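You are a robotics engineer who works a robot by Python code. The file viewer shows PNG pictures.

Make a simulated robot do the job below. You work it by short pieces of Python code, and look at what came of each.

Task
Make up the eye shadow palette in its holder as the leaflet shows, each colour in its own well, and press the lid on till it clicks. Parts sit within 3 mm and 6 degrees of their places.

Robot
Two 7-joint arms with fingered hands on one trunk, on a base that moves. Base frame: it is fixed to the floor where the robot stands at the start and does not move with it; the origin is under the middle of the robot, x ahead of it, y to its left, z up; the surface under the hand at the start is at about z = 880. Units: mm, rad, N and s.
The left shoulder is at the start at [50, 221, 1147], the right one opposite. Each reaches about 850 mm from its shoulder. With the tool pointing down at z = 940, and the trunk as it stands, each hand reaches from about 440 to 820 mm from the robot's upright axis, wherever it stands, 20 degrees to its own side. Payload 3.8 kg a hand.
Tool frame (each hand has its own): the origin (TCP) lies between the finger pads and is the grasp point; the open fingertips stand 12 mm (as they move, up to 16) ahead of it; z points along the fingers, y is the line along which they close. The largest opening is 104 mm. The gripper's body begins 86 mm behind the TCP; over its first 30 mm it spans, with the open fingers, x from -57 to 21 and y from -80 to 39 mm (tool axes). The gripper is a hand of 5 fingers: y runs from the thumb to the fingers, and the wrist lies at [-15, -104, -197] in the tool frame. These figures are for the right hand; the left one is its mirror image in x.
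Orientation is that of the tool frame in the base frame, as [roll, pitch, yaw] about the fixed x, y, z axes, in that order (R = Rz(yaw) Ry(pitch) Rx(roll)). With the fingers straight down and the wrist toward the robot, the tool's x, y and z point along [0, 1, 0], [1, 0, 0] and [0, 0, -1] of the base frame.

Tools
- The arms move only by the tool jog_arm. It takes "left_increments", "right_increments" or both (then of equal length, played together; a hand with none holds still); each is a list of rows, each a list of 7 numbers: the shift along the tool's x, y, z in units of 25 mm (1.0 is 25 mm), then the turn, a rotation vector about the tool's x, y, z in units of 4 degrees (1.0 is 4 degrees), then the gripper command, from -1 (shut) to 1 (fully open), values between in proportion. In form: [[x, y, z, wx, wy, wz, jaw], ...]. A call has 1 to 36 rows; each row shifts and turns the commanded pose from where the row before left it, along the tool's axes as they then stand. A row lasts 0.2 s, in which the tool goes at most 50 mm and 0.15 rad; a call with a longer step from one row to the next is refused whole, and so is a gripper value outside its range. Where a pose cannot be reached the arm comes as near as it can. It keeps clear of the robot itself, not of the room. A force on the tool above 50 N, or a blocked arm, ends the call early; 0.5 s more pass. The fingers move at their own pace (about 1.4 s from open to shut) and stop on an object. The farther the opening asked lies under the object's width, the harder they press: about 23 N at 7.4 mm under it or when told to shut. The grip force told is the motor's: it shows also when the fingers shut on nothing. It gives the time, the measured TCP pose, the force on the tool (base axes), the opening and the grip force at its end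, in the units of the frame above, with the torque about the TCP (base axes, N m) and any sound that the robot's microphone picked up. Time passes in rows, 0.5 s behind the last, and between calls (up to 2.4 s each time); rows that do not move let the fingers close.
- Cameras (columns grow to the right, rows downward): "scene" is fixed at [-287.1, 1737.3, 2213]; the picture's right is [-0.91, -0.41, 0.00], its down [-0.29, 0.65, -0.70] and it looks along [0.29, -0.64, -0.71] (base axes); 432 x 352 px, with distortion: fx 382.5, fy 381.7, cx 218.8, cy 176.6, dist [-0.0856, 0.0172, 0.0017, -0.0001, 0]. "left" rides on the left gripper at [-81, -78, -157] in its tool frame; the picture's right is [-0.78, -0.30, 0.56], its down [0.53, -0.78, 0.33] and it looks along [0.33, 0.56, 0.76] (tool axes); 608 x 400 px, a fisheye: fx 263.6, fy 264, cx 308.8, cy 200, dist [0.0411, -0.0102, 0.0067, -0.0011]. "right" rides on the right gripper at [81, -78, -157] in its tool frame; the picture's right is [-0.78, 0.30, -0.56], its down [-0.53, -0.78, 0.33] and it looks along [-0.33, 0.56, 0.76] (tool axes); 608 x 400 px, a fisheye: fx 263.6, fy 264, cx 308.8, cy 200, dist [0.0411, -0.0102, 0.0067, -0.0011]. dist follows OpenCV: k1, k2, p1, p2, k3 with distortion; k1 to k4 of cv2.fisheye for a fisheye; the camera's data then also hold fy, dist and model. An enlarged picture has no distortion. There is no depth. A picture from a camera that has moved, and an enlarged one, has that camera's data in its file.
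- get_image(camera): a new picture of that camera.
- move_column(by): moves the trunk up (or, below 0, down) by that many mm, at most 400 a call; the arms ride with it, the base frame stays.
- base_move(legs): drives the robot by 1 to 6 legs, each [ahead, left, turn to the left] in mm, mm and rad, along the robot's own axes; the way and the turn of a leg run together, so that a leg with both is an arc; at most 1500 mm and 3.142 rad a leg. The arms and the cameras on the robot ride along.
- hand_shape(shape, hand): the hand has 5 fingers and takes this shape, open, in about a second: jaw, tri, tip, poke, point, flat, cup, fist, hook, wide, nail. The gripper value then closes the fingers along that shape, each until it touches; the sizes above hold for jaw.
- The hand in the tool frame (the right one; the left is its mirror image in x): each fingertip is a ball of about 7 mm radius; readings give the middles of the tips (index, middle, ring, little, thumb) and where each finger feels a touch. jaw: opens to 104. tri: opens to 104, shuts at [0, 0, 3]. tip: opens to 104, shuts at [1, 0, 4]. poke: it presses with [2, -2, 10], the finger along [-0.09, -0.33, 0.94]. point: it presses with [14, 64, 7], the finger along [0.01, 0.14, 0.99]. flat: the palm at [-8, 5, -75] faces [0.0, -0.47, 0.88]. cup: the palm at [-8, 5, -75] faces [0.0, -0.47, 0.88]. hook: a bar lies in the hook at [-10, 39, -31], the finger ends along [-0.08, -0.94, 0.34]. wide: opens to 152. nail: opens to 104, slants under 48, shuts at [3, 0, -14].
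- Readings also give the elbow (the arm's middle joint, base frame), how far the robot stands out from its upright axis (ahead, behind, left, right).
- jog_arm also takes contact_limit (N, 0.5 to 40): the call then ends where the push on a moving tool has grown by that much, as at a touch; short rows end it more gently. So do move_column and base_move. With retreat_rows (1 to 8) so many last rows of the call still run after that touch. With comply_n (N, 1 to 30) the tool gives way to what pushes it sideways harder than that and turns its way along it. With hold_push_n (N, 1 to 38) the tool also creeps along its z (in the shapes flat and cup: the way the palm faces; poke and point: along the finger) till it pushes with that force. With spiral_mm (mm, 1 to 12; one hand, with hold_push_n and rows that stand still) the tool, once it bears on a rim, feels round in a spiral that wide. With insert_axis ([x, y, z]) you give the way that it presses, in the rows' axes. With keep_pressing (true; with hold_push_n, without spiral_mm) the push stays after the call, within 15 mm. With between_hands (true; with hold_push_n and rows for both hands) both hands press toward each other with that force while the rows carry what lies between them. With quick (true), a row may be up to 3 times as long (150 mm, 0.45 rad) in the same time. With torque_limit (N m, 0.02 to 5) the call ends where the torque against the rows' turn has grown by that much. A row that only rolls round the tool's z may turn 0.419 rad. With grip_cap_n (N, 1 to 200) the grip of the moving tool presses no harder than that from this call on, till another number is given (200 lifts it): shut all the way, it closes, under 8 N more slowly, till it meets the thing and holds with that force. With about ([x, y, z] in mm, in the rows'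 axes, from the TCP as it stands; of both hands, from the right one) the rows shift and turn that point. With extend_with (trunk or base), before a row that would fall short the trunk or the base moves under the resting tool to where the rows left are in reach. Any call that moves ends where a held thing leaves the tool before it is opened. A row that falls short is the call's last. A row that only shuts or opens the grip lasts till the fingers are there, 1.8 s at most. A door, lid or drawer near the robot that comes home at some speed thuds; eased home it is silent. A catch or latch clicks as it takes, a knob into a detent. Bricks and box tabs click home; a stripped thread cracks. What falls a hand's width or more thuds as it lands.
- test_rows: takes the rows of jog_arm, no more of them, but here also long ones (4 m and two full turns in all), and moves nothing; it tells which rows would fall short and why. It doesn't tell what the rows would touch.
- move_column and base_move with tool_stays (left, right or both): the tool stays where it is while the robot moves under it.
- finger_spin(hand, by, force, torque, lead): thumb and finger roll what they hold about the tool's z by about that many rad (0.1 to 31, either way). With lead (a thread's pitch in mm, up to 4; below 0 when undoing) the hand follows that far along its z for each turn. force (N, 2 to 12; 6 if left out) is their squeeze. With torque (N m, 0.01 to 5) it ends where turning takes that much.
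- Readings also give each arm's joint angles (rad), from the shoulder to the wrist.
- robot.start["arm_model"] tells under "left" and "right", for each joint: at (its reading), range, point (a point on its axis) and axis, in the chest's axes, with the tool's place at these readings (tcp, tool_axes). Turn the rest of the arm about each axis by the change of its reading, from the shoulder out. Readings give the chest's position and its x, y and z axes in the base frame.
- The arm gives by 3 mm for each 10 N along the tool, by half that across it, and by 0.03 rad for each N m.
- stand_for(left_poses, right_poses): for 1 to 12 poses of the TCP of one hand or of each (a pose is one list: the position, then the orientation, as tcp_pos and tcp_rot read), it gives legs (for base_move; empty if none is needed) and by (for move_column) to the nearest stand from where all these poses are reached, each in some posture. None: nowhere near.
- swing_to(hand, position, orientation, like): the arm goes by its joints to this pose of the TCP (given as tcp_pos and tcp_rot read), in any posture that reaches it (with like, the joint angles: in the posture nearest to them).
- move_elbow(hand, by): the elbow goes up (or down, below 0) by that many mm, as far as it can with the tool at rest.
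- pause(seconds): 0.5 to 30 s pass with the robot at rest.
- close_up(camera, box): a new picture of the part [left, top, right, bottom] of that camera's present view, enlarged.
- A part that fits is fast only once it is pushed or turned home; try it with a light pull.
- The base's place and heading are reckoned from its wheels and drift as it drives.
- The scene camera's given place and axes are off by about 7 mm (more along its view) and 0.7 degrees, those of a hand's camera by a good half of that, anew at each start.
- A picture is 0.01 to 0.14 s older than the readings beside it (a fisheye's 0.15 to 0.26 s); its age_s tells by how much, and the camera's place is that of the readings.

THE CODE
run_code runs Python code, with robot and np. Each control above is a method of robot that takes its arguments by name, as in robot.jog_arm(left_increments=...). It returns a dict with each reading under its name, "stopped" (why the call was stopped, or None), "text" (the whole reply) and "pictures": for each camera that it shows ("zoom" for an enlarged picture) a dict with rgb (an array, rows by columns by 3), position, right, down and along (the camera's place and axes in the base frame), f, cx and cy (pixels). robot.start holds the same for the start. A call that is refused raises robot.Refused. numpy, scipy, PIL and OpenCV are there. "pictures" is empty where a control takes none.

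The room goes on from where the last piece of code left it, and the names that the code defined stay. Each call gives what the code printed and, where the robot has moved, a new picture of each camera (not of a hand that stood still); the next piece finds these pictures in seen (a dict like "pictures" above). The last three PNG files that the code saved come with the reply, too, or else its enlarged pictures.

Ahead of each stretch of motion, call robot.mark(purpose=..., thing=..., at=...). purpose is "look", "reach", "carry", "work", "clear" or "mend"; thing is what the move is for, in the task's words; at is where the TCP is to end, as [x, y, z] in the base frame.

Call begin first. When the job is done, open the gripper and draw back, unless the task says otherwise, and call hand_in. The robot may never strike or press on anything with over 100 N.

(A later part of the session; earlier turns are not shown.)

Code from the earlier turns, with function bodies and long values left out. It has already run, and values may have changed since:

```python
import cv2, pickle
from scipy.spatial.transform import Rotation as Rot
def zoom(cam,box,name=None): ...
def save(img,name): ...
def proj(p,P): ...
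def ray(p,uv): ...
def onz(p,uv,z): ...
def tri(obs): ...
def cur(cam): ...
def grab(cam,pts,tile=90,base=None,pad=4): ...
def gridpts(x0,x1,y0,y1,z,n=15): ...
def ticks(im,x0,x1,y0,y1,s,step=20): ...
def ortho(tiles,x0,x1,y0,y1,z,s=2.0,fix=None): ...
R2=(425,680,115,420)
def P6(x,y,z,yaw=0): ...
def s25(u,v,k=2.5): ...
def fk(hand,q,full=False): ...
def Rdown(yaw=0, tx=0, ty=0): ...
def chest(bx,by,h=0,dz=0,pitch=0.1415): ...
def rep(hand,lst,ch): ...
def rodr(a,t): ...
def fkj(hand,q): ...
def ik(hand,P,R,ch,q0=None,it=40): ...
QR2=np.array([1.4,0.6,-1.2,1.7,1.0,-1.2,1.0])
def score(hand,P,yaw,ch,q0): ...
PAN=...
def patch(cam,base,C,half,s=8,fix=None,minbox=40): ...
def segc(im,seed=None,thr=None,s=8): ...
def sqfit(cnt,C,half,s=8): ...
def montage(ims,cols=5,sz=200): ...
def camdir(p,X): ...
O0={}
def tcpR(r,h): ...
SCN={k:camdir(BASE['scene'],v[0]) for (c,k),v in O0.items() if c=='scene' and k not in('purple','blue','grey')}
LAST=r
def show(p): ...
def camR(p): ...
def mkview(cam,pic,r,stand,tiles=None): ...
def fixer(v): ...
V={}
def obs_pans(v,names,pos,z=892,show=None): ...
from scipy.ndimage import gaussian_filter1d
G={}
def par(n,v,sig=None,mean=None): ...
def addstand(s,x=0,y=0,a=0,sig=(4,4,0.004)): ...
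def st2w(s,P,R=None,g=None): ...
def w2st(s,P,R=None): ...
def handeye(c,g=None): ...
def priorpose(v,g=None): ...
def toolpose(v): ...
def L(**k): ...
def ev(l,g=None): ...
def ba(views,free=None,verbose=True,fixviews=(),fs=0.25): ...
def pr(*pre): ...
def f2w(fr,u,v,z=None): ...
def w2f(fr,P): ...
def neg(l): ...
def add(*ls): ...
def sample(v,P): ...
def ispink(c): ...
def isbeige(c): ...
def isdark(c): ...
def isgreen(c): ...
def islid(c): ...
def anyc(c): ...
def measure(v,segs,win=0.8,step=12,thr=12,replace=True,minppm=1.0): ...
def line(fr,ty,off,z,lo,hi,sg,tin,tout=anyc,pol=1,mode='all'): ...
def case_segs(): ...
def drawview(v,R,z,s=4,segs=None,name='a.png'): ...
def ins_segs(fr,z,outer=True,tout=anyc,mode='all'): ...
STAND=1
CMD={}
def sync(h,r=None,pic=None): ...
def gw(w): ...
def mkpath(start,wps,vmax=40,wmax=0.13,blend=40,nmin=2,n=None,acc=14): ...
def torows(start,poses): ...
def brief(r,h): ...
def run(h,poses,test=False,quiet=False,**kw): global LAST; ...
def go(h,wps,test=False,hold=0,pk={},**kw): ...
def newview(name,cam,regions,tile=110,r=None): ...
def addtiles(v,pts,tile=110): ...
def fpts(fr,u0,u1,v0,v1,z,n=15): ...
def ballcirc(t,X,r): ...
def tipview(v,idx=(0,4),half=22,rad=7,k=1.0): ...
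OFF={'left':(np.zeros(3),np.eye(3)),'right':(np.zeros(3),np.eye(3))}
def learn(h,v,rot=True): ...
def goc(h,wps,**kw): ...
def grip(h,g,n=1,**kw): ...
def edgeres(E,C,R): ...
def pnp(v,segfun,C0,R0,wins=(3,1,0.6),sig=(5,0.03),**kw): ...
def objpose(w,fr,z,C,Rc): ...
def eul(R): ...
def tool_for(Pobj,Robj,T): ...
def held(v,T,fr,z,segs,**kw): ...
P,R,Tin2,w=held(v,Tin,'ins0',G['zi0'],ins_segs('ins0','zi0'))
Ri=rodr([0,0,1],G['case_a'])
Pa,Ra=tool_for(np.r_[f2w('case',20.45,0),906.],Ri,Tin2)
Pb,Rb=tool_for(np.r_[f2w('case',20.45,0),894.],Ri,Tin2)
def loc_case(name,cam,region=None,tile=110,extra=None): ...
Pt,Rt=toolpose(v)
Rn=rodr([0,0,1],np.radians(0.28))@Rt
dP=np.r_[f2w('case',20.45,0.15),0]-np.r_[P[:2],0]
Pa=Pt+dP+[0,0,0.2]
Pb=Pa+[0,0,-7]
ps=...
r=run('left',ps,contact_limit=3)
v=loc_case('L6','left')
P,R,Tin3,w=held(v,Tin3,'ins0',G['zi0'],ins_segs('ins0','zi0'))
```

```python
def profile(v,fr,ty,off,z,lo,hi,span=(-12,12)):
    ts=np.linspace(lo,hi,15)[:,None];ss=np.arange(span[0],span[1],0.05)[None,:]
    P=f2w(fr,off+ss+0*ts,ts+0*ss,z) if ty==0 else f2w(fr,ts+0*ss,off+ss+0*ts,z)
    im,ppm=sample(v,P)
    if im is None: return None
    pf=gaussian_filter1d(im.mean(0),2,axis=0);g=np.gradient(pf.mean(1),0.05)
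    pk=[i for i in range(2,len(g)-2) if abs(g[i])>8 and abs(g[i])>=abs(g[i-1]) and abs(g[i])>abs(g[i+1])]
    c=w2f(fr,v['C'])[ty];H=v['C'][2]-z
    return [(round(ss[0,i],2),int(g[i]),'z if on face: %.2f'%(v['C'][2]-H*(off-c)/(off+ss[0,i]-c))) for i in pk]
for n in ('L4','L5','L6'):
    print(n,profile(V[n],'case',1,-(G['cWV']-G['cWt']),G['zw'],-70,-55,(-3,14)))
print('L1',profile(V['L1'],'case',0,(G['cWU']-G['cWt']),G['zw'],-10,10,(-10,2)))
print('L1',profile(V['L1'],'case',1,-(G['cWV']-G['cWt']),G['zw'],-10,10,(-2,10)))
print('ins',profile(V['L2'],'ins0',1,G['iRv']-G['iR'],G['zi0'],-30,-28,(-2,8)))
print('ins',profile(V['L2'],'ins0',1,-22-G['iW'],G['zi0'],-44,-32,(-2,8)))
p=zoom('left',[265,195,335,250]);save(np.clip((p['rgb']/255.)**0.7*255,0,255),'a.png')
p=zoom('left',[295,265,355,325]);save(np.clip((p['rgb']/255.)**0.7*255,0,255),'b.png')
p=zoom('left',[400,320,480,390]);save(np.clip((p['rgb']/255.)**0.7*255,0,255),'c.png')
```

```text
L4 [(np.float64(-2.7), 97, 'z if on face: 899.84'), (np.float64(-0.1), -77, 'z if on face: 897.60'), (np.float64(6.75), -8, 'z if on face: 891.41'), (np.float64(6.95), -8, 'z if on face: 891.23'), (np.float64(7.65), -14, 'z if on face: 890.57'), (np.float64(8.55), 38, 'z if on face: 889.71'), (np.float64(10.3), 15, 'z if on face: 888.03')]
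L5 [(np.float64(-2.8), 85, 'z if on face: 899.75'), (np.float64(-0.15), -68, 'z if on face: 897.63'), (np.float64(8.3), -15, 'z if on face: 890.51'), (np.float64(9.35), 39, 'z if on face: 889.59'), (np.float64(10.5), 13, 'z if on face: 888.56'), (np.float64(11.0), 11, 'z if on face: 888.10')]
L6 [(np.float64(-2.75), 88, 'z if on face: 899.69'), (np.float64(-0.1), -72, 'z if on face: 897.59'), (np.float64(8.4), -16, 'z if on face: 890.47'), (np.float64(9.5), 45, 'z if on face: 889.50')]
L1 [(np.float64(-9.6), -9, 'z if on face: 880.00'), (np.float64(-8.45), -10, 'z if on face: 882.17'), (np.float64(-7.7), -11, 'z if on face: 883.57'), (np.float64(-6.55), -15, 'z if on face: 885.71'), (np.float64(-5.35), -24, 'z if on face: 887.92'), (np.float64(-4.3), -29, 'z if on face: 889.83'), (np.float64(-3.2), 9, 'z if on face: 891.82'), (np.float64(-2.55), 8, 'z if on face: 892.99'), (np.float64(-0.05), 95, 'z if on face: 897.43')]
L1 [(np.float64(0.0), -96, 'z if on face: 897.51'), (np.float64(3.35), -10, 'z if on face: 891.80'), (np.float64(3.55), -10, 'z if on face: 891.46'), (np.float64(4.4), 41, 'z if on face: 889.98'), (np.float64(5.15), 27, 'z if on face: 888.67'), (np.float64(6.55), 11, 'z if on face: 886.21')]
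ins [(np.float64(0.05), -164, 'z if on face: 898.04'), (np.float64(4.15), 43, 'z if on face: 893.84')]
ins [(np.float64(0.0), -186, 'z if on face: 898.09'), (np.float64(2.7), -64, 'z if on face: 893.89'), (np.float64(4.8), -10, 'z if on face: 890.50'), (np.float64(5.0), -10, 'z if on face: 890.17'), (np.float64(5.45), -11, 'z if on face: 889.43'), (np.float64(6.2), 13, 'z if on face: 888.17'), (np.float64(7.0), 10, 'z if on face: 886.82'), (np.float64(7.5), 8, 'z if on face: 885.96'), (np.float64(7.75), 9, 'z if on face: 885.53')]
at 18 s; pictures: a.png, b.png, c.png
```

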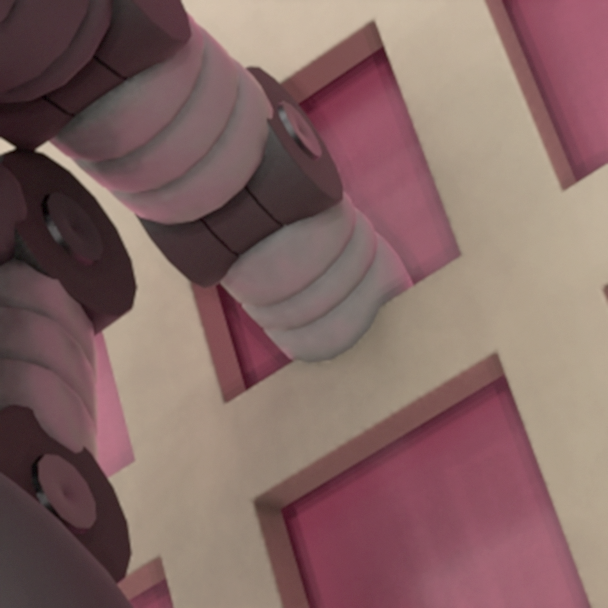

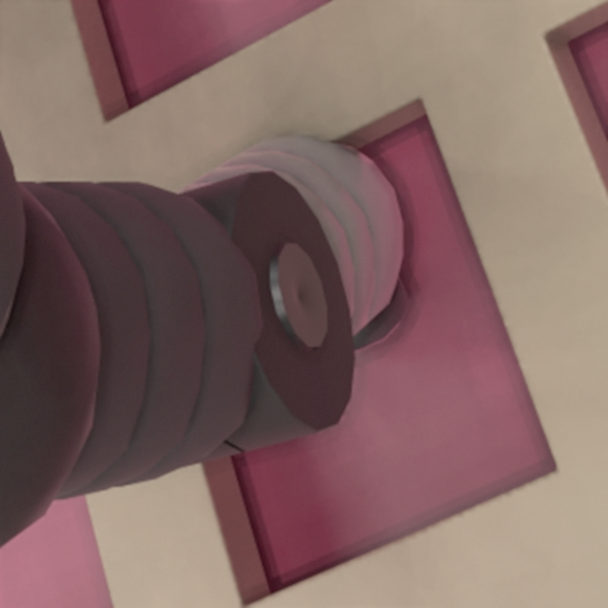

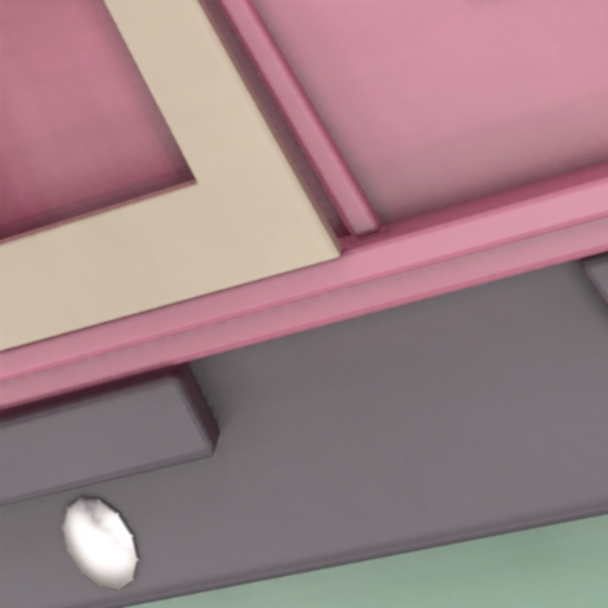

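```python
robot.mark(purpose='clear',thing='palette insert',at=[560,560,1060])
r=grip('left',gw(56))
P0=CMD['left'][0].copy()
park=np.array([560,560,1060.])
ps=mkpath(CMD['left'],[(P0+[0,0,60],CMD['left'][1],gw(56)),(park,Rdown(-87),gw(56))],vmax=36,acc=9,blend=30)
r=run('left',ps)
```

```text
left t 19.6 stopped: None | tcp [571.8, 284.6, 902.4] [3.136, 0.008, 0.062] cmd [573.  285.8 901.9] F [-0.6, -0.5, -0.1] w 58.2 grip 5.0
   tips [0.0, 35.4, 3.8] [0.4, -37.4, 2.6] q [1.251, 0.501, -1.038, 1.44, 1.56, -1.302, -0.737] elbow [333.5, 601.4, 1040.0] chest [47.1, 261.2, 1152.1]
    {'left_mean force': [-0.05, -0.2, 0.35], 'left_touch': [None, None, None, None, [-4.8, -41.2, 11.7]], 'right_mean force': [-0.09, -0.08, -0.03], "left joints allow a turn about the tool's z of": [1.396, -2.443]}
left t 20.5 stopped: stopped in row 3 (left hand): the held thing left the tool; the commanded pose is now the measured one | tcp [573.3, 286.6, 905.7] [3.136, 0.008, 0.062] cmd [ 560.  560. 1060.] F [-0.4, -0.3, -0.8] w 55.7 grip 0.0
   tips [0.0, 35.4, 3.8] [0.2, -35.6, 3.0] q [1.255, 0.497, -1.033, 1.438, 1.56, -1.311, -0.735] elbow [332.7, 600.4, 1040.3] chest [47.3, 261.3, 1152.1]
    {"left joints allow a turn about the tool's z of": [1.396, -2.443]}
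STOPPED stopped in row 3 (left hand): the held thing left the tool; the commanded pose is now the measured one
at 20 s; pictures: scene, left
```

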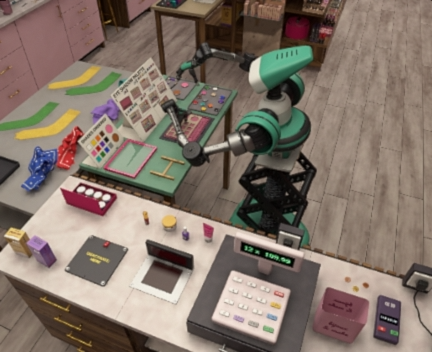

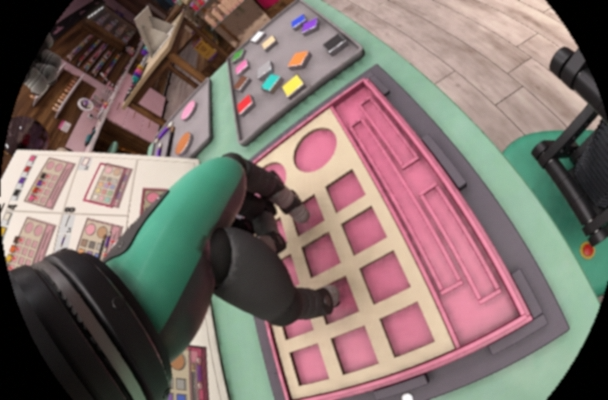

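```python
par('zf',889.6);par('zi1',893.8)
X=f2w('case',20.45,0);par('ins1_x',X[0]);par('ins1_y',X[1]);par('ins1_a',G['case_a'])
def case_segs2():   # edges still visible with the insert in
    return [s for s in case_segs() if not('zd' in s[5] and s[8]==1)]
v=loc_case('L7','left')
w=pnp(v,ins_segs('ins1','zi1',outer=False),v['C'],v['Rc'])
P,R=objpose(w,'ins1',G['zi1'],v['C'],v['Rc']);print(w['n'],w['med'],P,eul(R),w2f('case',P))
G['ins1_x'],G['ins1_y']=P[:2];G['ins1_a']=np.radians(eul(R)[2])
measure(v,ins_segs('ins1','zi1',outer=False),win=0.8)
assert abs(P[2]-893.8)<1 and np.abs(eul(R)[:2]).max()<0.5
P0=CMD['left'][0].copy()
ps=mkpath(CMD['left'],[(P0+[0,0,55],CMD['left'][1],gw(56)),(park,Rdown(-87),gw(56))],vmax=36,acc=12,blend=30)
r=run('left',ps)
save(drawview(v,R2,G['zi1'],3,None,None),'a.png')
```

```text
loc 111 0.04433310966628312 [-0.29 -1.08  1.99]
71 0.025217221444712834 [573.27 271.55 894.37] [0.11 0.19 3.23] [20.11  0.06]
left t 23.7 stopped: None | tcp [560.8, 560.3, 1061.0] [-3.14, -0.001, 0.056] cmd [ 560.  560. 1060.] F [1.1, 0.4, 0.0] w 57.5 grip 0.0
   tips [0.0, 35.4, 3.8] [0.2, -35.6, 3.0] q [1.431, 0.935, -0.775, 1.321, 1.868, -1.798, -1.052] elbow [275.7, 704.5, 1110.9] chest [47.9, 262.1, 1150.5]
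    {"left joints allow a turn about the tool's z of": [0.698, -4.189]}
at 24 s; pictures: scene, left, a.png
```

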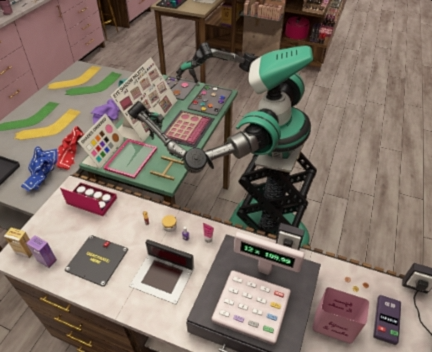

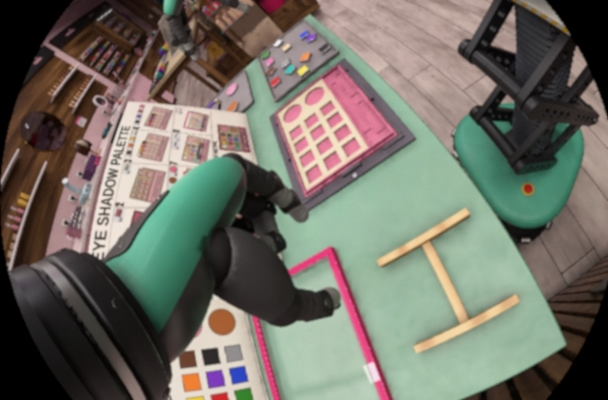

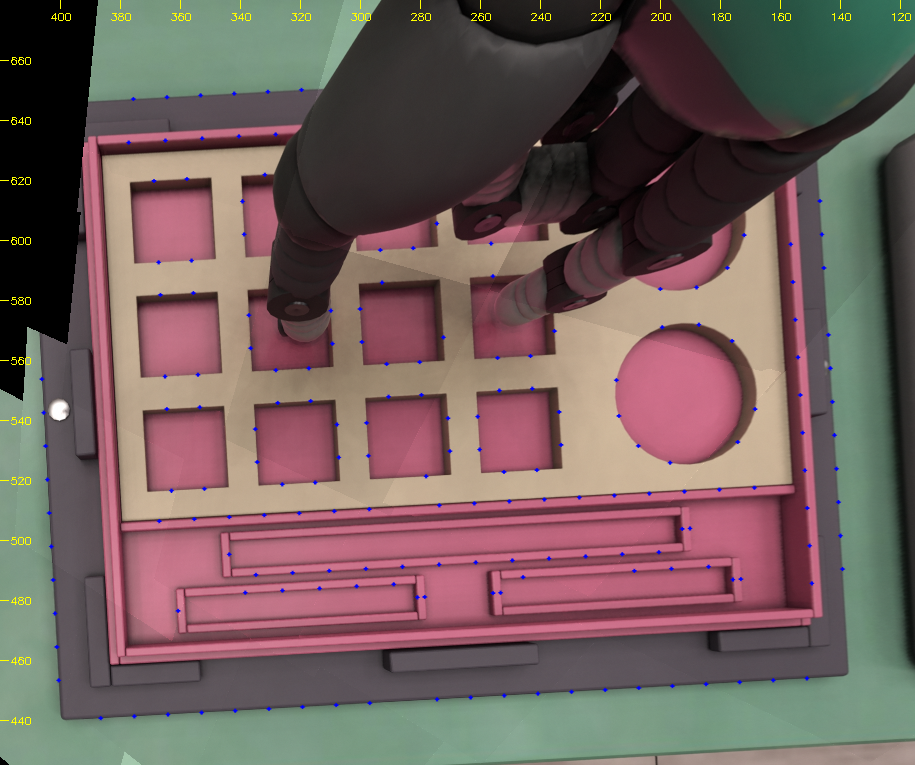

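```python
ALL=['L0','R0','L1','R1','S','L2','L4','L7']
for n in ('L7',): measure(V[n],case_segs2(),win=0.6,thr=8)
ba(ALL,verbose=False);pr('left','right','z','ins1','case')
YAW={k:PAN[k][2] for k in PAN}
for k in PAN:
    YAW[k]=(O0['right',k][1][2]+O0['left',k][1][2])/2+0.2
    G[f'p{k}_a']=np.radians(YAW[k])
# pan height and tray rim
for n,k in (('L0','pink'),('L0','beige'),('R1','blue'),('R1','beige'),('L1','red'),('L1','yellow')):
    vv=V[n]
    if n[1]=='1' and n[0]=='R': pass
    print(n,k,profile(vv,f'p{k}',1,12.5,G['zpan'],-8,8,(-2,14)))
ch=chest(37.5,261.5)
qa=np.array(LAST['right_joint angles'])
Pw=np.array([G['pwhite_x'],G['pwhite_y'],975]);qb,e,mg,el=ik('right',Pw,Rdown(YAW['white']),ch,QR2);print(qb,e,mg,el)
for t in np.linspace(0,1,11):
    p,R_,J,ps_=fkj('right',qa+(qb-qa)*t);print(round(t,1),(ch[0]+ch[1]@p).round(),(ch[1]@R_[:,2]),(ch[0]+ch[1]@ps_[5]).round())
vv=V['R0'];im=drawview(vv,(445,670,-195,115),891,4,None,None);save(im,'a.png')
```

```text
left_t0=0.26(0.41)  left_r0=-0.11d(0.02)  left_t1=3.24(0.40)  left_r1=-0.30d(0.02)  left_t2=1.34(1.69)  left_r2=-0.36d(0.09)  right_t0=-1.06(0.56)  right_r0=-0.25d(0.05)  right_t1=-1.04(0.61)  right_r1=-0.11d(0.04)  right_t2=-1.31(1.70)  right_r2=-0.08d(0.09)  zpan=893.24(1.71)  zrnd=893.06(1.73)  zp=884.71(1.71)  zw=897.16(1.70)  zo=892.05(1.78)  zs=892.02(1.70)  zd=893.68(1.72)  case_x=553.61(0.44)  case_y=270.29(0.44)  case_a=3.28d(0.08)  zi0=897.79(1.70)  zf=889.60(0.00)  zi1=894.04(1.70)  ins1_x=573.62(0.44)  ins1_y=271.62(0.45)  ins1_a=3.32d(0.09)
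L0 pink [(np.float64(-1.25), -12, 'z if on face: 895.85'), (np.float64(-0.45), 83, 'z if on face: 894.18'), (np.float64(0.5), -166, 'z if on face: 892.19'), (np.float64(2.25), -10, 'z if on face: 888.46'), (np.float64(2.75), -9, 'z if on face: 887.39'), (np.float64(3.2), -8, 'z if on face: 886.42'), (np.float64(4.5), 22, 'z if on face: 883.59'), (np.float64(5.7), 11, 'z if on face: 880.94')]
L0 beige [(np.float64(-1.05), -25, 'z if on face: 895.20'), (np.float64(-0.35), 89, 'z if on face: 893.89'), (np.float64(0.6), -179, 'z if on face: 892.11'), (np.float64(2.7), -8, 'z if on face: 888.12'), (np.float64(3.5), -10, 'z if on face: 886.57'), (np.float64(4.0), -10, 'z if on face: 885.61'), (np.float64(5.0), 28, 'z if on face: 883.66'), (np.float64(5.85), 13, 'z if on face: 881.99')]
R1 blue None
R1 beige None
L1 red [(np.float64(-1.15), -21, 'z if on face: 894.60'), (np.float64(-0.4), 227, 'z if on face: 893.71'), (np.float64(0.75), -192, 'z if on face: 892.35'), (np.float64(5.05), -9, 'z if on face: 887.16'), (np.float64(5.45), -10, 'z if on face: 886.68'), (np.float64(5.95), -9, 'z if on face: 886.06'), (np.float64(6.55), -10, 'z if on face: 885.33'), (np.float64(7.15), -16, 'z if on face: 884.59'), (np.float64(8.3), 30, 'z if on face: 883.17'), (np.float64(9.7), 9, 'z if on face: 881.42')]
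L1 yellow [(np.float64(-1.0), -19, 'z if on face: 894.58'), (np.float64(-0.25), 122, 'z if on face: 893.57'), (np.float64(0.65), -172, 'z if on face: 892.36'), (np.float64(3.8), -8, 'z if on face: 888.08'), (np.float64(4.3), -8, 'z if on face: 887.39'), (np.float64(6.3), -16, 'z if on face: 884.62'), (np.float64(7.65), 14, 'z if on face: 882.73'), (np.float64(10.65), 54, 'z if on face: 878.48'), (np.float64(13.5), -25, 'z if on face: 874.37')]
[ 1.31  1.4  -1.05  1.65  1.61 -1.07 -0.17] 1.3865313088504507e-05 [1.66 1.17 1.52 0.87 1.25 0.94 2.83] [ 161.44 -242.81 1130.57]
0.0 [ 591.  170. 1116.] [ 0.  0. -1.] [ 486.  155. 1313.]
0.1 [ 565.  227. 1111.] [-0.2   0.44 -0.87] [ 502.  121. 1297.]
0.2 [ 544.  266. 1152.] [-0.35  0.8  -0.49] [ 515.   85. 1281.]
0.3 [ 550.  268. 1224.] [-0.3   0.95  0.06] [ 524.   49. 1265.]
0.4 [ 592.  223. 1293.] [-0.02  0.83  0.56] [ 529.   13. 1248.]
0.5 [ 655.  137. 1325.] [0.39 0.47 0.79] [ 530.  -24. 1233.]
0.6 [ 715.   31. 1300.] [0.76 0.02 0.65] [ 528.  -60. 1217.]
0.7 [ 743.  -68. 1224.] [ 0.92 -0.35  0.19] [ 522.  -96. 1204.]
0.8 [ 725. -135. 1122.] [ 0.79 -0.47 -0.38] [ 513. -131. 1191.]
0.9 [ 664. -159. 1029.] [ 0.44 -0.33 -0.83] [ 500. -165. 1181.]
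1.0 [ 577. -145.  975.] [ 0.  0. -1.] [ 485. -198. 1172.]
at 24 s; pictures: a.png
```

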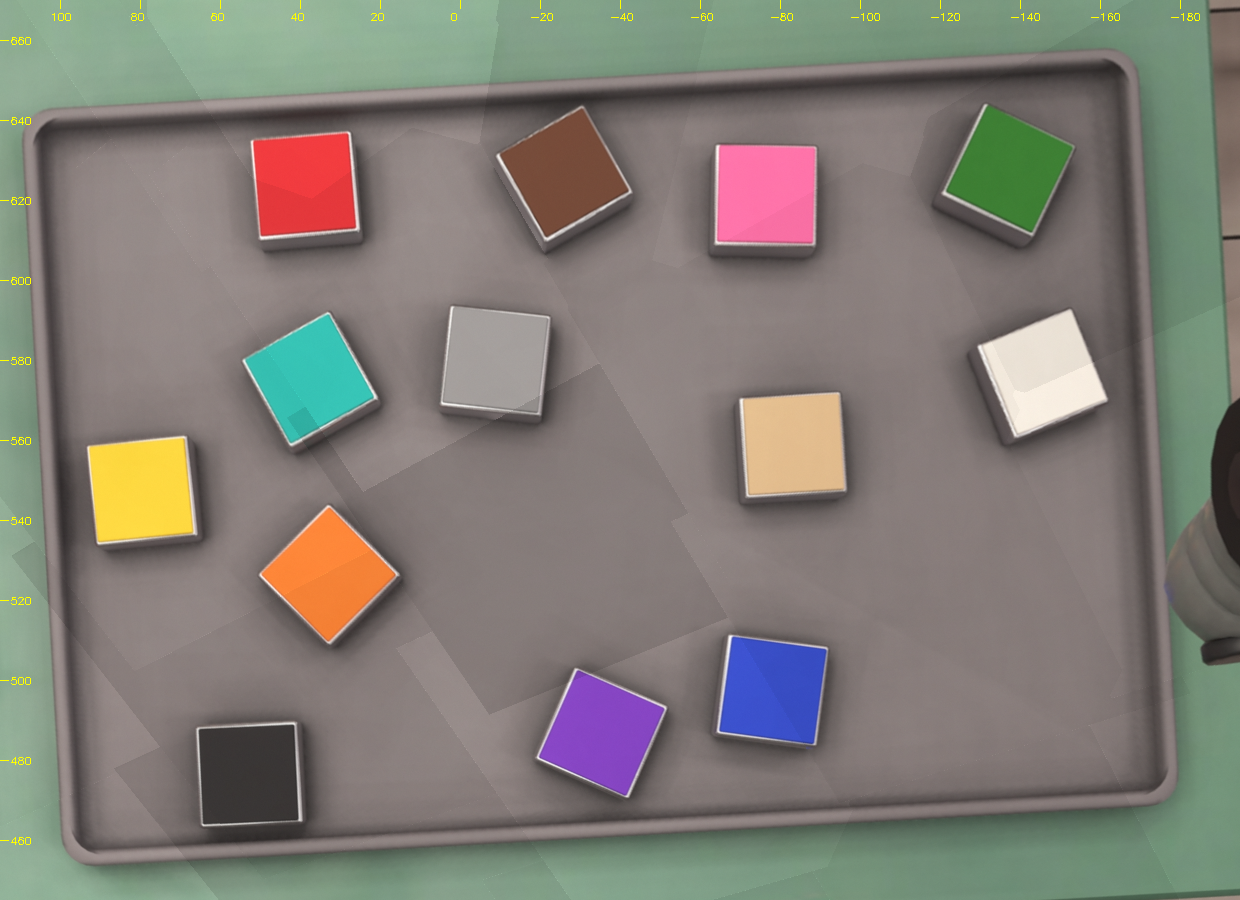

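```python
def swingprev(Pw,yaw,verbose=False):
    qb,e,mg,el=ik('right',Pw,Rdown(yaw),ch,QR2)
    tr=np.array([ch[0]+ch[1]@fkj('right',qa+(qb-qa)*t)[0] for t in np.linspace(0,1,21)])
    a,b=tr[0],tr[-1];u=(b-a)/np.linalg.norm(b-a);t=np.clip((tr-a)@u,0,np.linalg.norm(b-a))
    dev=np.linalg.norm(tr-(a+t[:,None]*u),axis=1).max()
    dl=min(((725+0.66*(p[2]-880)-p[0])/1.2 if p[1]>-30 else 999) for p in tr)
    return qb,dev,dl,tr
for Pw in [(577,-145,975),(577,-145,1050),(577,-145,1120),(590,-120,1180)]:
    for yw in (21.7,):
        qb,dev,dl,tr=swingprev(np.array(Pw,float),yw);print(Pw,yw,qb,round(dev),round(dl))
```

```text
(577, -145, 975) 21.7 [ 1.31  1.39 -1.05  1.65  1.61 -1.07 -0.17] 262 205
(577, -145, 1050) 21.7 [ 1.45  1.34 -0.97  1.6   1.61 -1.27 -0.15] 307 241
(577, -145, 1120) 21.7 [ 1.6   1.25 -0.92  1.5   1.58 -1.47 -0.14] 345 241
(590, -120, 1180) 21.7 [ 1.88  1.12 -1.1   1.37  1.59 -1.56 -0.1 ] 358 241
at 24 s; pictures: none, as the robot has not moved
```

```python
robot.mark(purpose='reach',thing='white pan',at=[577,-145,896])
r=robot.hand_shape(shape='tip',hand='right');LAST=r
Pw=np.array([G['pwhite_x'],G['pwhite_y'],965.]);Rw=Rdown(YAW['white'])
qb,e,mg,el=ik('right',Pw,Rw,ch,QR2)
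try:
    r=robot.swing_to(hand='right',position=Pw.tolist(),orientation=Rot.from_matrix(Rw).as_euler('xyz').tolist(),like=qb.tolist());LAST=r
    CMD['right']=[Pw,Rw,1.0];brief(r,'right')
except robot.Refused as e: print('refused',e)
```

```text
right t 29.5 stopped: None | tcp [575.7, -145.3, 964.5] [3.141, 0.002, 1.948] cmd [ 576.53 -145.12  965.  ] F [0.5, 0.7, -0.1] w 97.8 grip 0.0
   tips [0.5, 58.1, 1.9] [-0.5, -60.3, 1.6] q [1.248, 1.398, -1.007, 1.656, 1.602, -1.044, -0.168] elbow [158.4, -242.5, 1126.4] chest [46.5, 262.4, 1152.8]
at 30 s; pictures: scene, right
```

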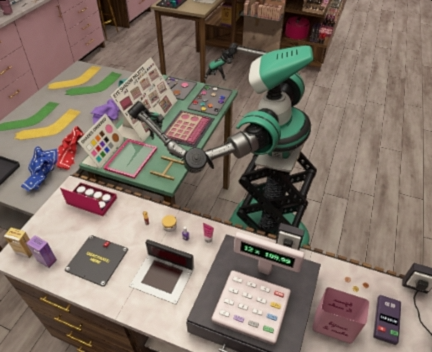

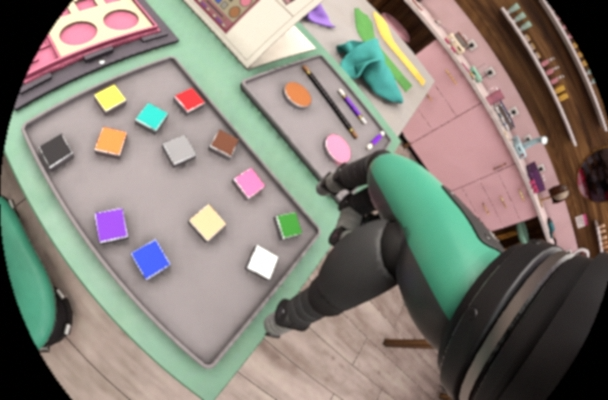

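```python
def ppos(): return {k:(G[f'p{k}_x'],G[f'p{k}_y']) for k in PAN}
v=newview('R2','right',[])
obs_pans(v,[k for k in PAN],ppos(),z=G['zpan'],show='a.png')
ALL.append('R2');ba(ALL);pr('right','z')
learn('right',v,rot=False)
Pw=np.array([G['pwhite_x'],G['pwhite_y'],915.])
r=goc('right',[(Pw,Rdown(YAW['white']),gw(35))],pk=dict(n=6,vmax=12,acc=6))
```

```text
red [623.03  38.43   4.72 549.1 ] [23.58 23.66] True
brown [625.86 -26.17  29.13 543.04] [23.53 23.49] True
pink [620.24 -76.47  -1.25 552.64] [23.77 23.63] True
green [ 626.4  -136.9   -25.74  545.09] [23.56 23.55] True
teal [574.8   37.28  28.84 544.18] [23.39 23.67] True
grey [579.43  -9.02  -6.55 546.88] [23.77 23.77] True
white [ 575.88 -145.32   21.62  538.27] [23.42 23.4 ] True
yellow [547.17  79.3    5.52 549.73] [23.61 23.68] True
orange [526.1   32.61  44.81 552.56] [23.63 23.63] True
black [476.29  52.56   2.3  541.13] [23.34 23.61] True
purple [486.53 -35.4  -24.01 544.9 ] [23.51 23.54] True
blue [497.03 -78.    -7.85 545.23] [23.49 23.51] True
beige [558.21 -83.12   3.37 543.27] [23.42 23.61] True
rbrown [ 775.38   -9.79  -44.97 1480.34] [43.38 43.5 ] True
rpink [ 770.99 -107.03  -44.85 1475.26] [43.25 43.5 ] True
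L0 prior [-0.04 -0.09 -0.38  0.17 -0.24  0.47] pts 15 0.05 edges 259 0.037 sdC [0.44 0.46 1.69]
R0 prior [ 0.07  0.24  0.7   0.33  0.27 -0.54] pts 15 0.04 edges 0  sdC [0.61 0.54 1.7 ]
L1 prior [ 0.2   0.18 -0.39  1.13  0.29 -0.21] pts 6 0.1 edges 391 0.026 sdC [0.39 0.41 1.69]
R1 prior [-0.39 -0.47 -0.72  0.7  -0.54 -0.8 ] pts 8 0.03 edges 164 0.049 sdC [0.45 0.4  1.69]
S prior [ 0.03  0.05 -0.15 -0.57  1.08  0.12] pts 12 0.13 edges 185 0.077 sdC [2.05 1.19 2.58]
L2 prior [ 0.34  0.7  -0.78 -1.34 -0.8   0.78] pts 0  edges 328 0.033 sdC [0.53 0.4  1.69]
L4 prior [ 0.79  0.04 -0.72 -0.45  0.61 -0.95] pts 0  edges 94 0.032 sdC [0.38 0.39 1.69]
L7 prior [-1.15 -0.84  2.17  1.61  1.63  0.04] pts 0  edges 165 0.062 sdC [0.38 0.39 1.69]
R2 prior [ 0.18  0.24  0.13 -1.09 -0.24  1.37] pts 15 0.05 edges 0  sdC [0.62 0.48 1.69]
right_t0=-0.97(0.48)  right_r0=-0.22d(0.04)  right_t1=-0.78(0.54)  right_r1=-0.15d(0.03)  right_t2=-1.35(1.69)  right_r2=-0.09d(0.07)  zpan=893.10(1.70)  zrnd=892.88(1.71)  zp=884.60(1.70)  zw=897.06(1.70)  zo=891.92(1.77)  zs=891.92(1.70)  zd=893.58(1.71)  zi0=897.70(1.69)  zf=889.60(0.00)  zi1=893.95(1.70)
right cmd-actual [-0.25 -0.71  0.69] [0. 0. 0.]
right t 37.2 stopped: None | tcp [576.7, -145.8, 914.7] [3.141, 0.003, 1.949] cmd [ 576.16 -146.09  915.69] F [-0.6, 0.9, 0.4] w 36.6 grip 5.0
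   tips [0.5, 17.7, 3.3] [-0.3, -27.4, 1.8] q [1.157, 1.398, -1.044, 1.649, 1.59, -0.918, -0.192] elbow [157.2, -244.4, 1120.2] chest [46.6, 262.4, 1152.9]
    {"right joints allow a turn about the tool's z of": [3.491, -1.745]}
at 37 s; pictures: scene, right, a.png
```

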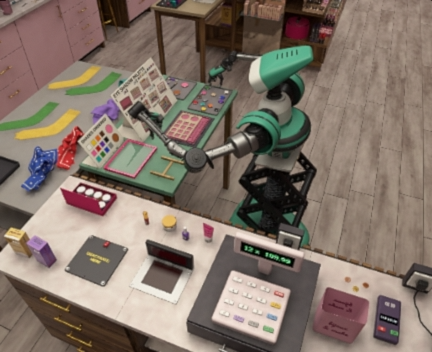

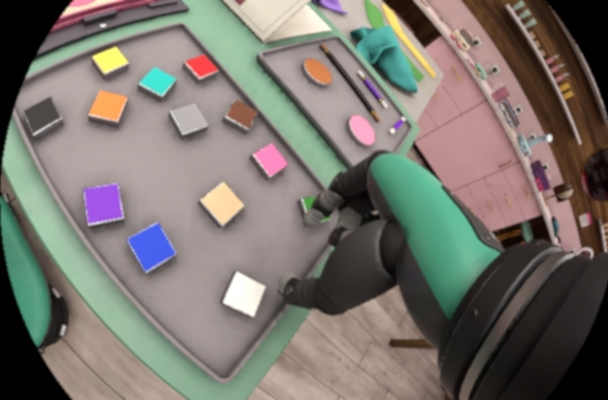

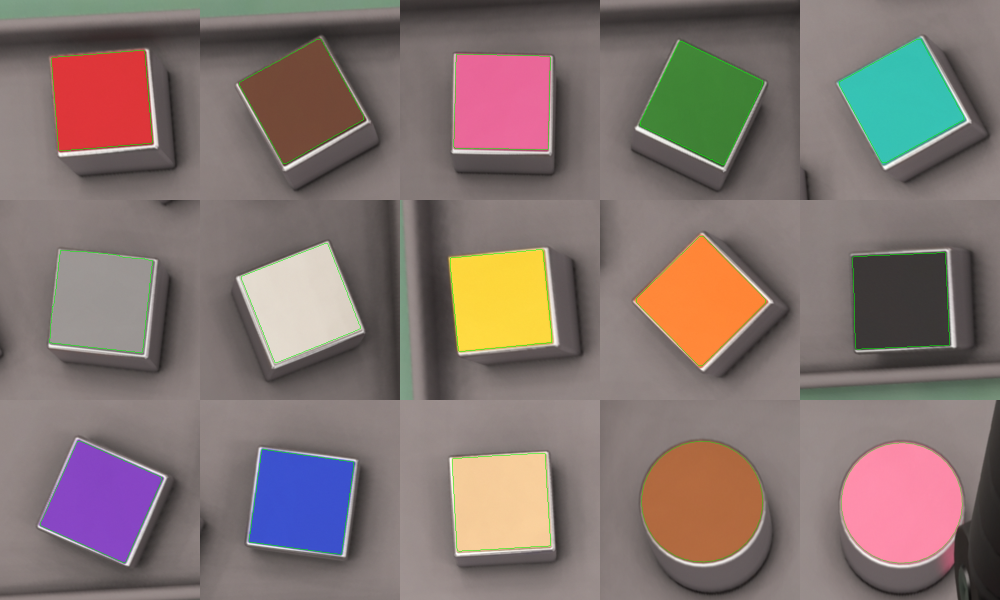

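```python
print(r['text'][:1500])
r=robot.pause(seconds=0.5);LAST=r;brief(r,'right');print(r['right_fingertips'])
v=newview('R3','right',[])
save(tipview(v,half=30),'a.png')
p=zoom('right',[215,160,385,330]);save(np.clip((p['rgb']/255.)**0.7*255,0,255),'b.png')
```

```text
time: 37.2
left_tcp_pos: [560.8, 560.0, 1061.0]
left_tcp_rot: [-3.14, -0.001, 0.056]
left_ft_force: [-0.9, 0.6, 0.6]
left_moment: [0.04, -0.02, 0.02]
left_gripper_width: 57.5
left_grip_force: 0.0
left_shape: tip
left_fingertips: [[0.0, 35.4, 3.8], [10.2, -4.0, -47.2], [24.7, -6.8, -55.5], [37.1, -8.1, -61.6], [0.2, -35.6, 3.0]]
left_joint angles: [1.428, 0.934, -0.777, 1.321, 1.866, -1.794, -1.054]
left_elbow: [278.4, 707.2, 1113.8]
right_tcp_pos: [576.7, -145.8, 914.7]
right_tcp_rot: [3.141, 0.003, 1.949]
right_ft_force: [-0.6, 0.9, 0.4]
right_moment: [0.0, 0.0, -0.02]
right_gripper_width: 36.6
right_grip_force: 5.0
right_shape: tip
right_fingertips: [[0.5, 17.7, 3.3], [-8.0, -3.3, -49.0], [-24.8, -6.5, -55.1], [-36.3, -7.2, -61.8], [-0.3, -27.4, 1.8]]
right_joint angles: [1.157, 1.398, -1.044, 1.649, 1.59, -0.918, -0.192]
right_elbow: [157.2, -244.4, 1120.2]
right joints allow a turn about the tool's z of: [3.491, -1.745]
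trunk travel left (down, up): [-225.0, 232.0]
robot x, y, heading: [37.5, 261.6, 0.003]
stands out: [589.0, 348.0, 514.0, 565.0]
chest position: [46.6, 262.4, 1152.9]
chest axes: [[0.99, -0.0006, -0.1413], [0.0006, 1.0, 0.0], [0.1413, -0.0001, 0.99]]
right t 37.7 stopped: None | tcp [576.8, -145.8, 914.8] [3.141, 0.003, 1.949] cmd [ 576.16 -146.09  915.69] F [0.2, 0.8, 0.7] w 34.3 grip 0.1
   tips [0.6, 24.0, 4.5] [0.6, -25.8, 2.6] q [1.157, 1.398, -1.044, 1.649, 1.59, -0.918, -0.192] elbow [157.2, -244.4, 1120.2] chest [46.6, 262.4, 1152.8]
    {'left_mean force': [0.03, -0.16, -0.08], 'right_mean force': [-0.04, 0.1, 0.26]}
[[0.6, 24.0, 4.5], [-8.7, -4.4, -46.3], [-24.5, -7.5, -55.3], [-36.3, -7.2, -61.8], [0.6, -25.8, 2.6]]
at 38 s; pictures: scene, a.png, b.png
```

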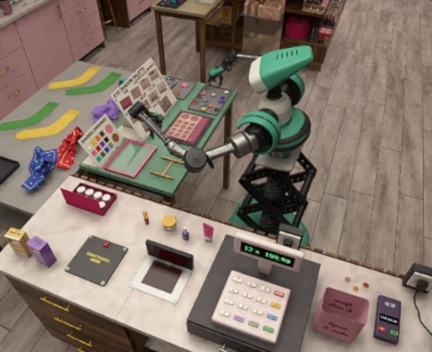

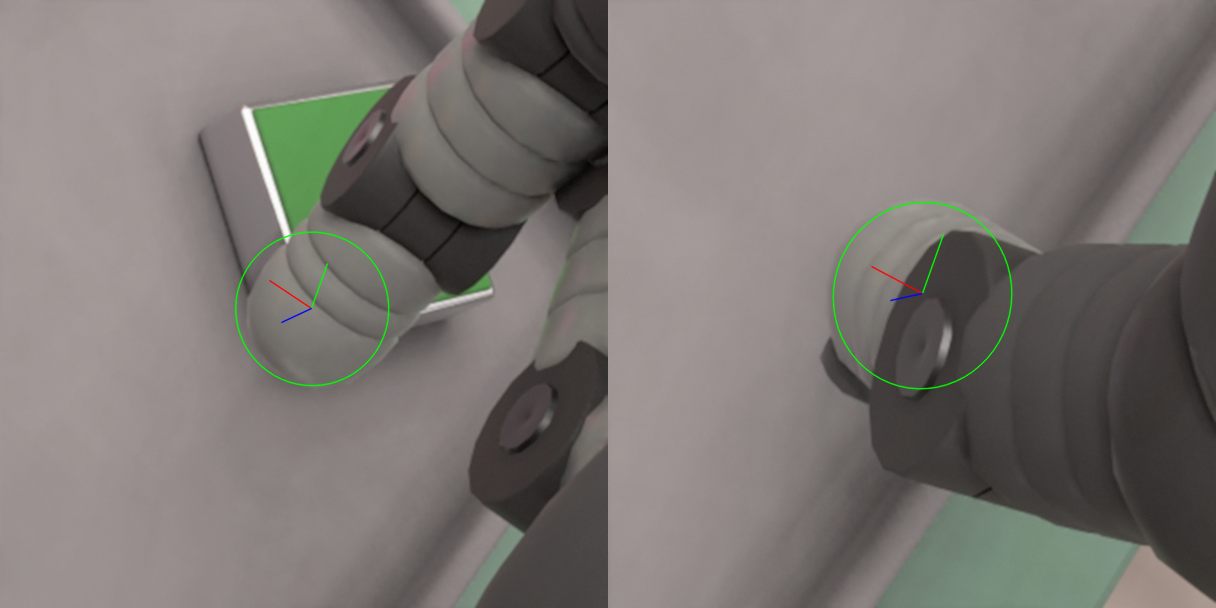

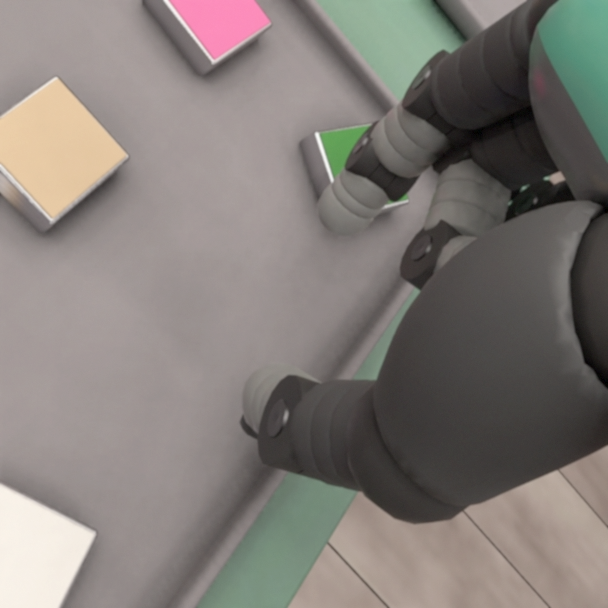

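```python
v=V['R3']
addtiles(v,gridpts(455,660,-185,105,890,25),tile=110)
im=drawview(v,(445,670,-195,115),G['zpan'],4,None,None).copy()
for k,(x,y) in ppos().items(): cv2.circle(im,(int((115-y)*4),int((670-x)*4)),4,(0,255,0),-1)
save(im,'a.png')
print(onz(fixer(v)(v['pic']),np.array([244.,294]),G['zpan']))
```

```text
[ 526.97 -143.53  893.1 ]
at 38 s; pictures: a.png
```

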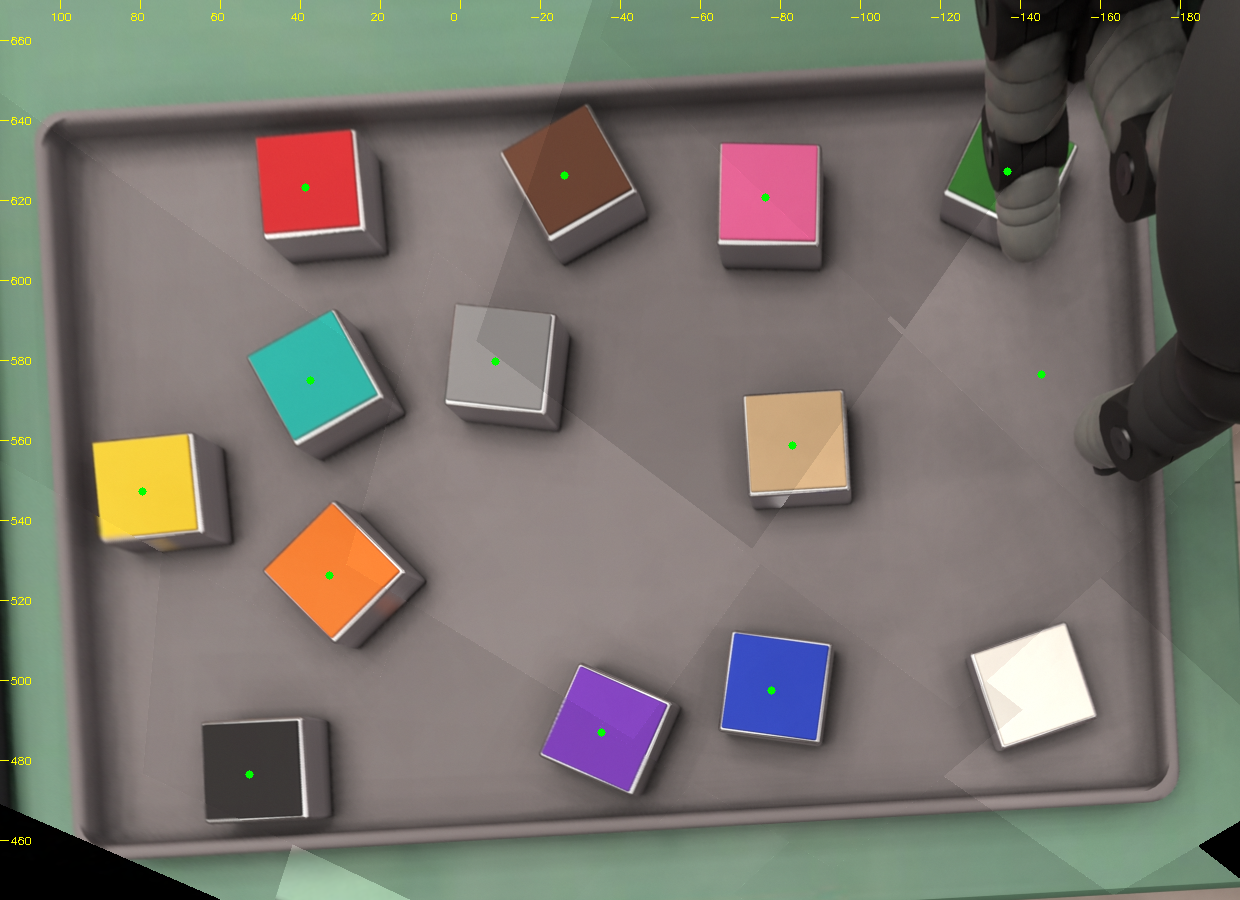

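```python
G['pwhite_x'],G['pwhite_y']=498.5,-143.3
for n in V: V[n]['pts'].pop('white',None)
SCN.pop('white',None)
r=robot.pause(seconds=1.0);LAST=r;brief(r,'right')
v=newview('R3','right',[])
obs_pans(v,['white','blue','purple','beige','pink','grey','orange','brown','teal'],ppos(),z=G['zpan'],show='a.png')
obs_pans(v,['white'],ppos(),z=G['zpan'])
save(v['pic']['rgb'],'b.png')
p=zoom('scene',[170,70,240,125]);save(cv2.resize(p['rgb'],None,fx=2,fy=2,interpolation=cv2.INTER_CUBIC),'c.png')
```

```text
right t 38.7 stopped: None | tcp [576.8, -145.9, 914.9] [3.141, 0.003, 1.949] cmd [ 576.16 -146.09  915.69] F [0.8, 0.5, 0.3] w 34.2 grip 0.0
   tips [0.6, 24.0, 4.5] [0.6, -25.8, 2.6] q [1.157, 1.4, -1.044, 1.649, 1.59, -0.918, -0.192] elbow [157.2, -244.4, 1120.2] chest [46.6, 262.4, 1152.8]
    {'left_mean force': [0.06, 0.19, -0.05], 'right_mean force': [-0.22, 0.25, 0.06]}
white [ 498.85 -143.4    18.5   541.96] [23.52 23.45] True
blue [498.41 -78.71  -7.78 546.65] [23.53 23.55] True
purple [487.83 -36.04 -23.91 547.51] [23.62 23.59] True
beige [559.76 -83.73   3.44 544.19] [23.5  23.58] True
pink [622.   -77.    -1.11 551.86] [23.74 23.61] True
grey [580.97  -9.49  -5.94 549.84] [23.69 23.65] True
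orange [527.39  32.06 -44.93 555.45] [23.7  23.75] True
brown [627.58 -26.72  29.32 547.7 ] [23.57 23.64] True
teal [576.19  36.9   28.91 542.84] [23.37 23.61] True
white [ 498.85 -143.41   18.47  540.13] [23.49 23.44] True
at 39 s; pictures: scene, a.png, b.png, c.png
```

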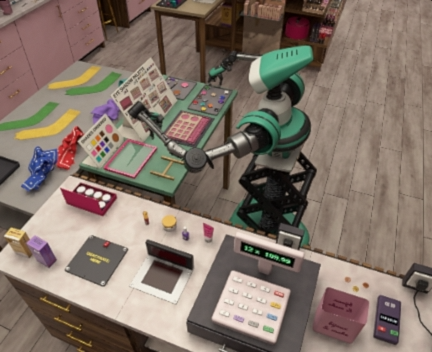

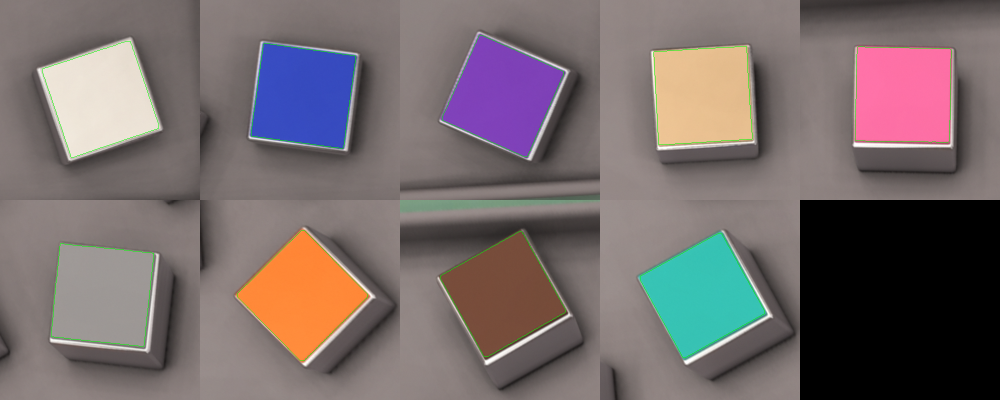

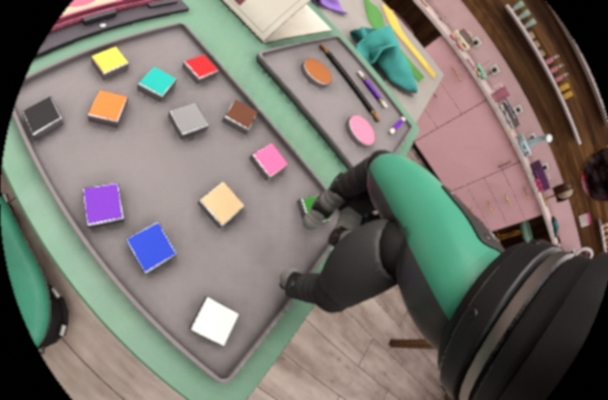

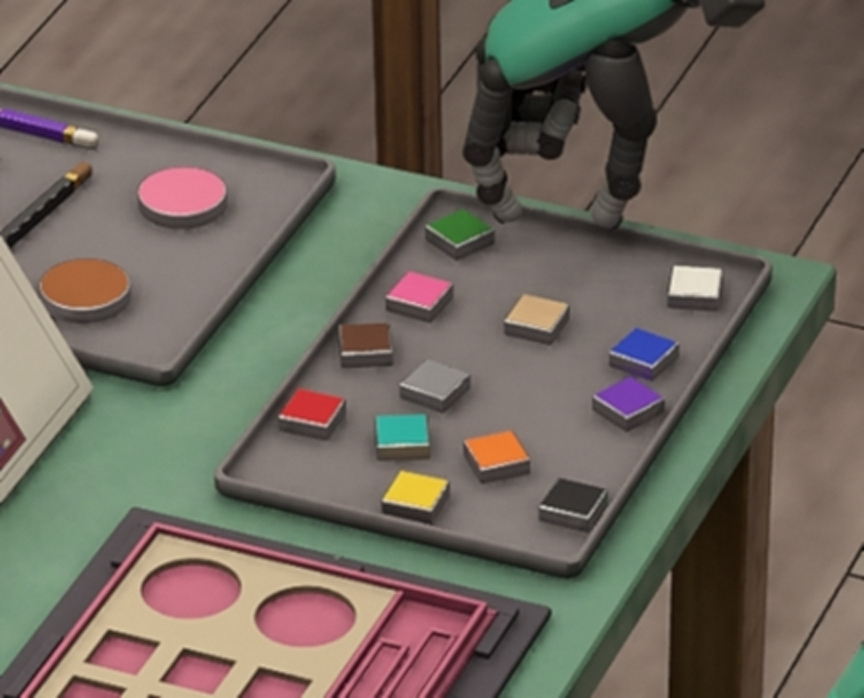

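```python
ALL.append('R3');ba(ALL,verbose=False);pr('right','z','pwhite')
YAW['white']=18.5;G['pwhite_a']=np.radians(18.5)
learn('right',V['R3'],rot=False)
qn=np.array(LAST['right_joint angles'])
for yw in (-71.5,108.5):
    Pw=np.array([G['pwhite_x'],G['pwhite_y'],912.])
    print(ik('right',Pw,Rdown(yw),ch,qn))
    goc('right',[(Pw+[0,0,12],Rdown(yw),gw(34)),(Pw,Rdown(yw),gw(34))],test=True)
# tray rim
vv=V['R0']
par('tray_x',555.3);par('tray_y',-34.5);par('tray_a',np.radians(3.25))
for n in ('R0','R3'):
    print(n,'near',profile(V[n],'tray',0,-93,891,-115,-105,(-6,8)))
    print(n,'right',profile(V[n],'tray',1,-138,891,-45,-35,(-6,8)))
    print(n,'far',profile(V[n],'tray',0,93,891,-10,0,(-8,6)))
```

```text
right_t0=-0.71(0.47)  right_r0=-0.21d(0.04)  right_t1=-0.62(0.52)  right_r1=-0.15d(0.03)  right_t2=-1.32(1.69)  right_r2=-0.13d(0.07)  zpan=893.16(1.70)  zrnd=892.94(1.71)  pwhite_x=498.26(0.62)  pwhite_y=-142.51(0.49)  zp=884.65(1.70)  zw=897.11(1.69)  zo=891.97(1.77)  zs=891.97(1.70)  zd=893.64(1.71)  zi0=897.75(1.69)  zf=889.60(0.00)  zi1=894.00(1.69)  pwhite_a=21.70d(0.00)
right cmd-actual [-0.58 -0.05  0.81] [0. 0. 0.]
(array([ 1.46,  1.33, -1.41,  2.03,  0.88, -1.76,  1.9 ]), np.float64(0.00019920409147567453), array([1.5 , 1.23, 1.16, 0.48, 1.99, 0.25, 1.1 ]), array([ 181.28, -236.54, 1127.25]))
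16 every row is in reach
right fingertips at the last pose, as now bent (base frame): [[505.0, -165.0, 909.0], [488.0, -141.0, 960.0], [472.0, -144.0, 968.0], [461.0, -146.0, 975.0], [489.0, -118.0, 910.0]]
(array([ 1.54,  1.2 , -1.44,  1.25,  2.15, -1.7 , -1.83]), np.float64(0.0003301765828620995), array([1.43, 1.36, 1.12, 1.21, 0.72, 0.31, 1.18]), array([ 217.13, -221.48, 1127.64]))
15 every row is in reach
right fingertips at the last pose, as now bent (base frame): [[490.0, -120.0, 909.0], [507.0, -143.0, 960.0], [524.0, -141.0, 968.0], [534.0, -139.0, 975.0], [506.0, -167.0, 910.0]]
R0 near [(np.float64(-3.15), -8, 'z if on face: 946.84'), (np.float64(-2.45), -8, 'z if on face: 935.89'), (np.float64(-0.7), 47, 'z if on face: 905.01'), (np.float64(2.45), -44, 'z if on face: 832.26'), (np.float64(2.65), -44, 'z if on face: 826.66'), (np.float64(3.7), 19, 'z if on face: 794.72'), (np.float64(5.25), 15, 'z if on face: 738.20'), (np.float64(6.0), 8, 'z if on face: 705.76')]
R0 right [(np.float64(-2.15), 28, 'z if on face: 895.73'), (np.float64(0.5), -30, 'z if on face: 889.88'), (np.float64(3.05), 10, 'z if on face: 884.08'), (np.float64(3.45), 10, 'z if on face: 883.16'), (np.float64(3.8), 10, 'z if on face: 882.34'), (np.float64(4.55), 12, 'z if on face: 880.59'), (np.float64(5.25), 10, 'z if on face: 878.94'), (np.float64(5.65), 8, 'z if on face: 877.99')]
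R0 far [(np.float64(-5.1), 9, 'z if on face: 879.05'), (np.float64(-4.3), -38, 'z if on face: 880.97'), (np.float64(-3.15), -14, 'z if on face: 883.71'), (np.float64(-2.1), 11, 'z if on face: 886.17'), (np.float64(-0.8), 41, 'z if on face: 889.17'), (np.float64(-0.5), 41, 'z if on face: 889.86'), (np.float64(2.25), -37, 'z if on face: 896.04'), (np.float64(2.85), 20, 'z if on face: 897.37')]
R3 near None
R3 right None
R3 far None
at 39 s; pictures: scene
```

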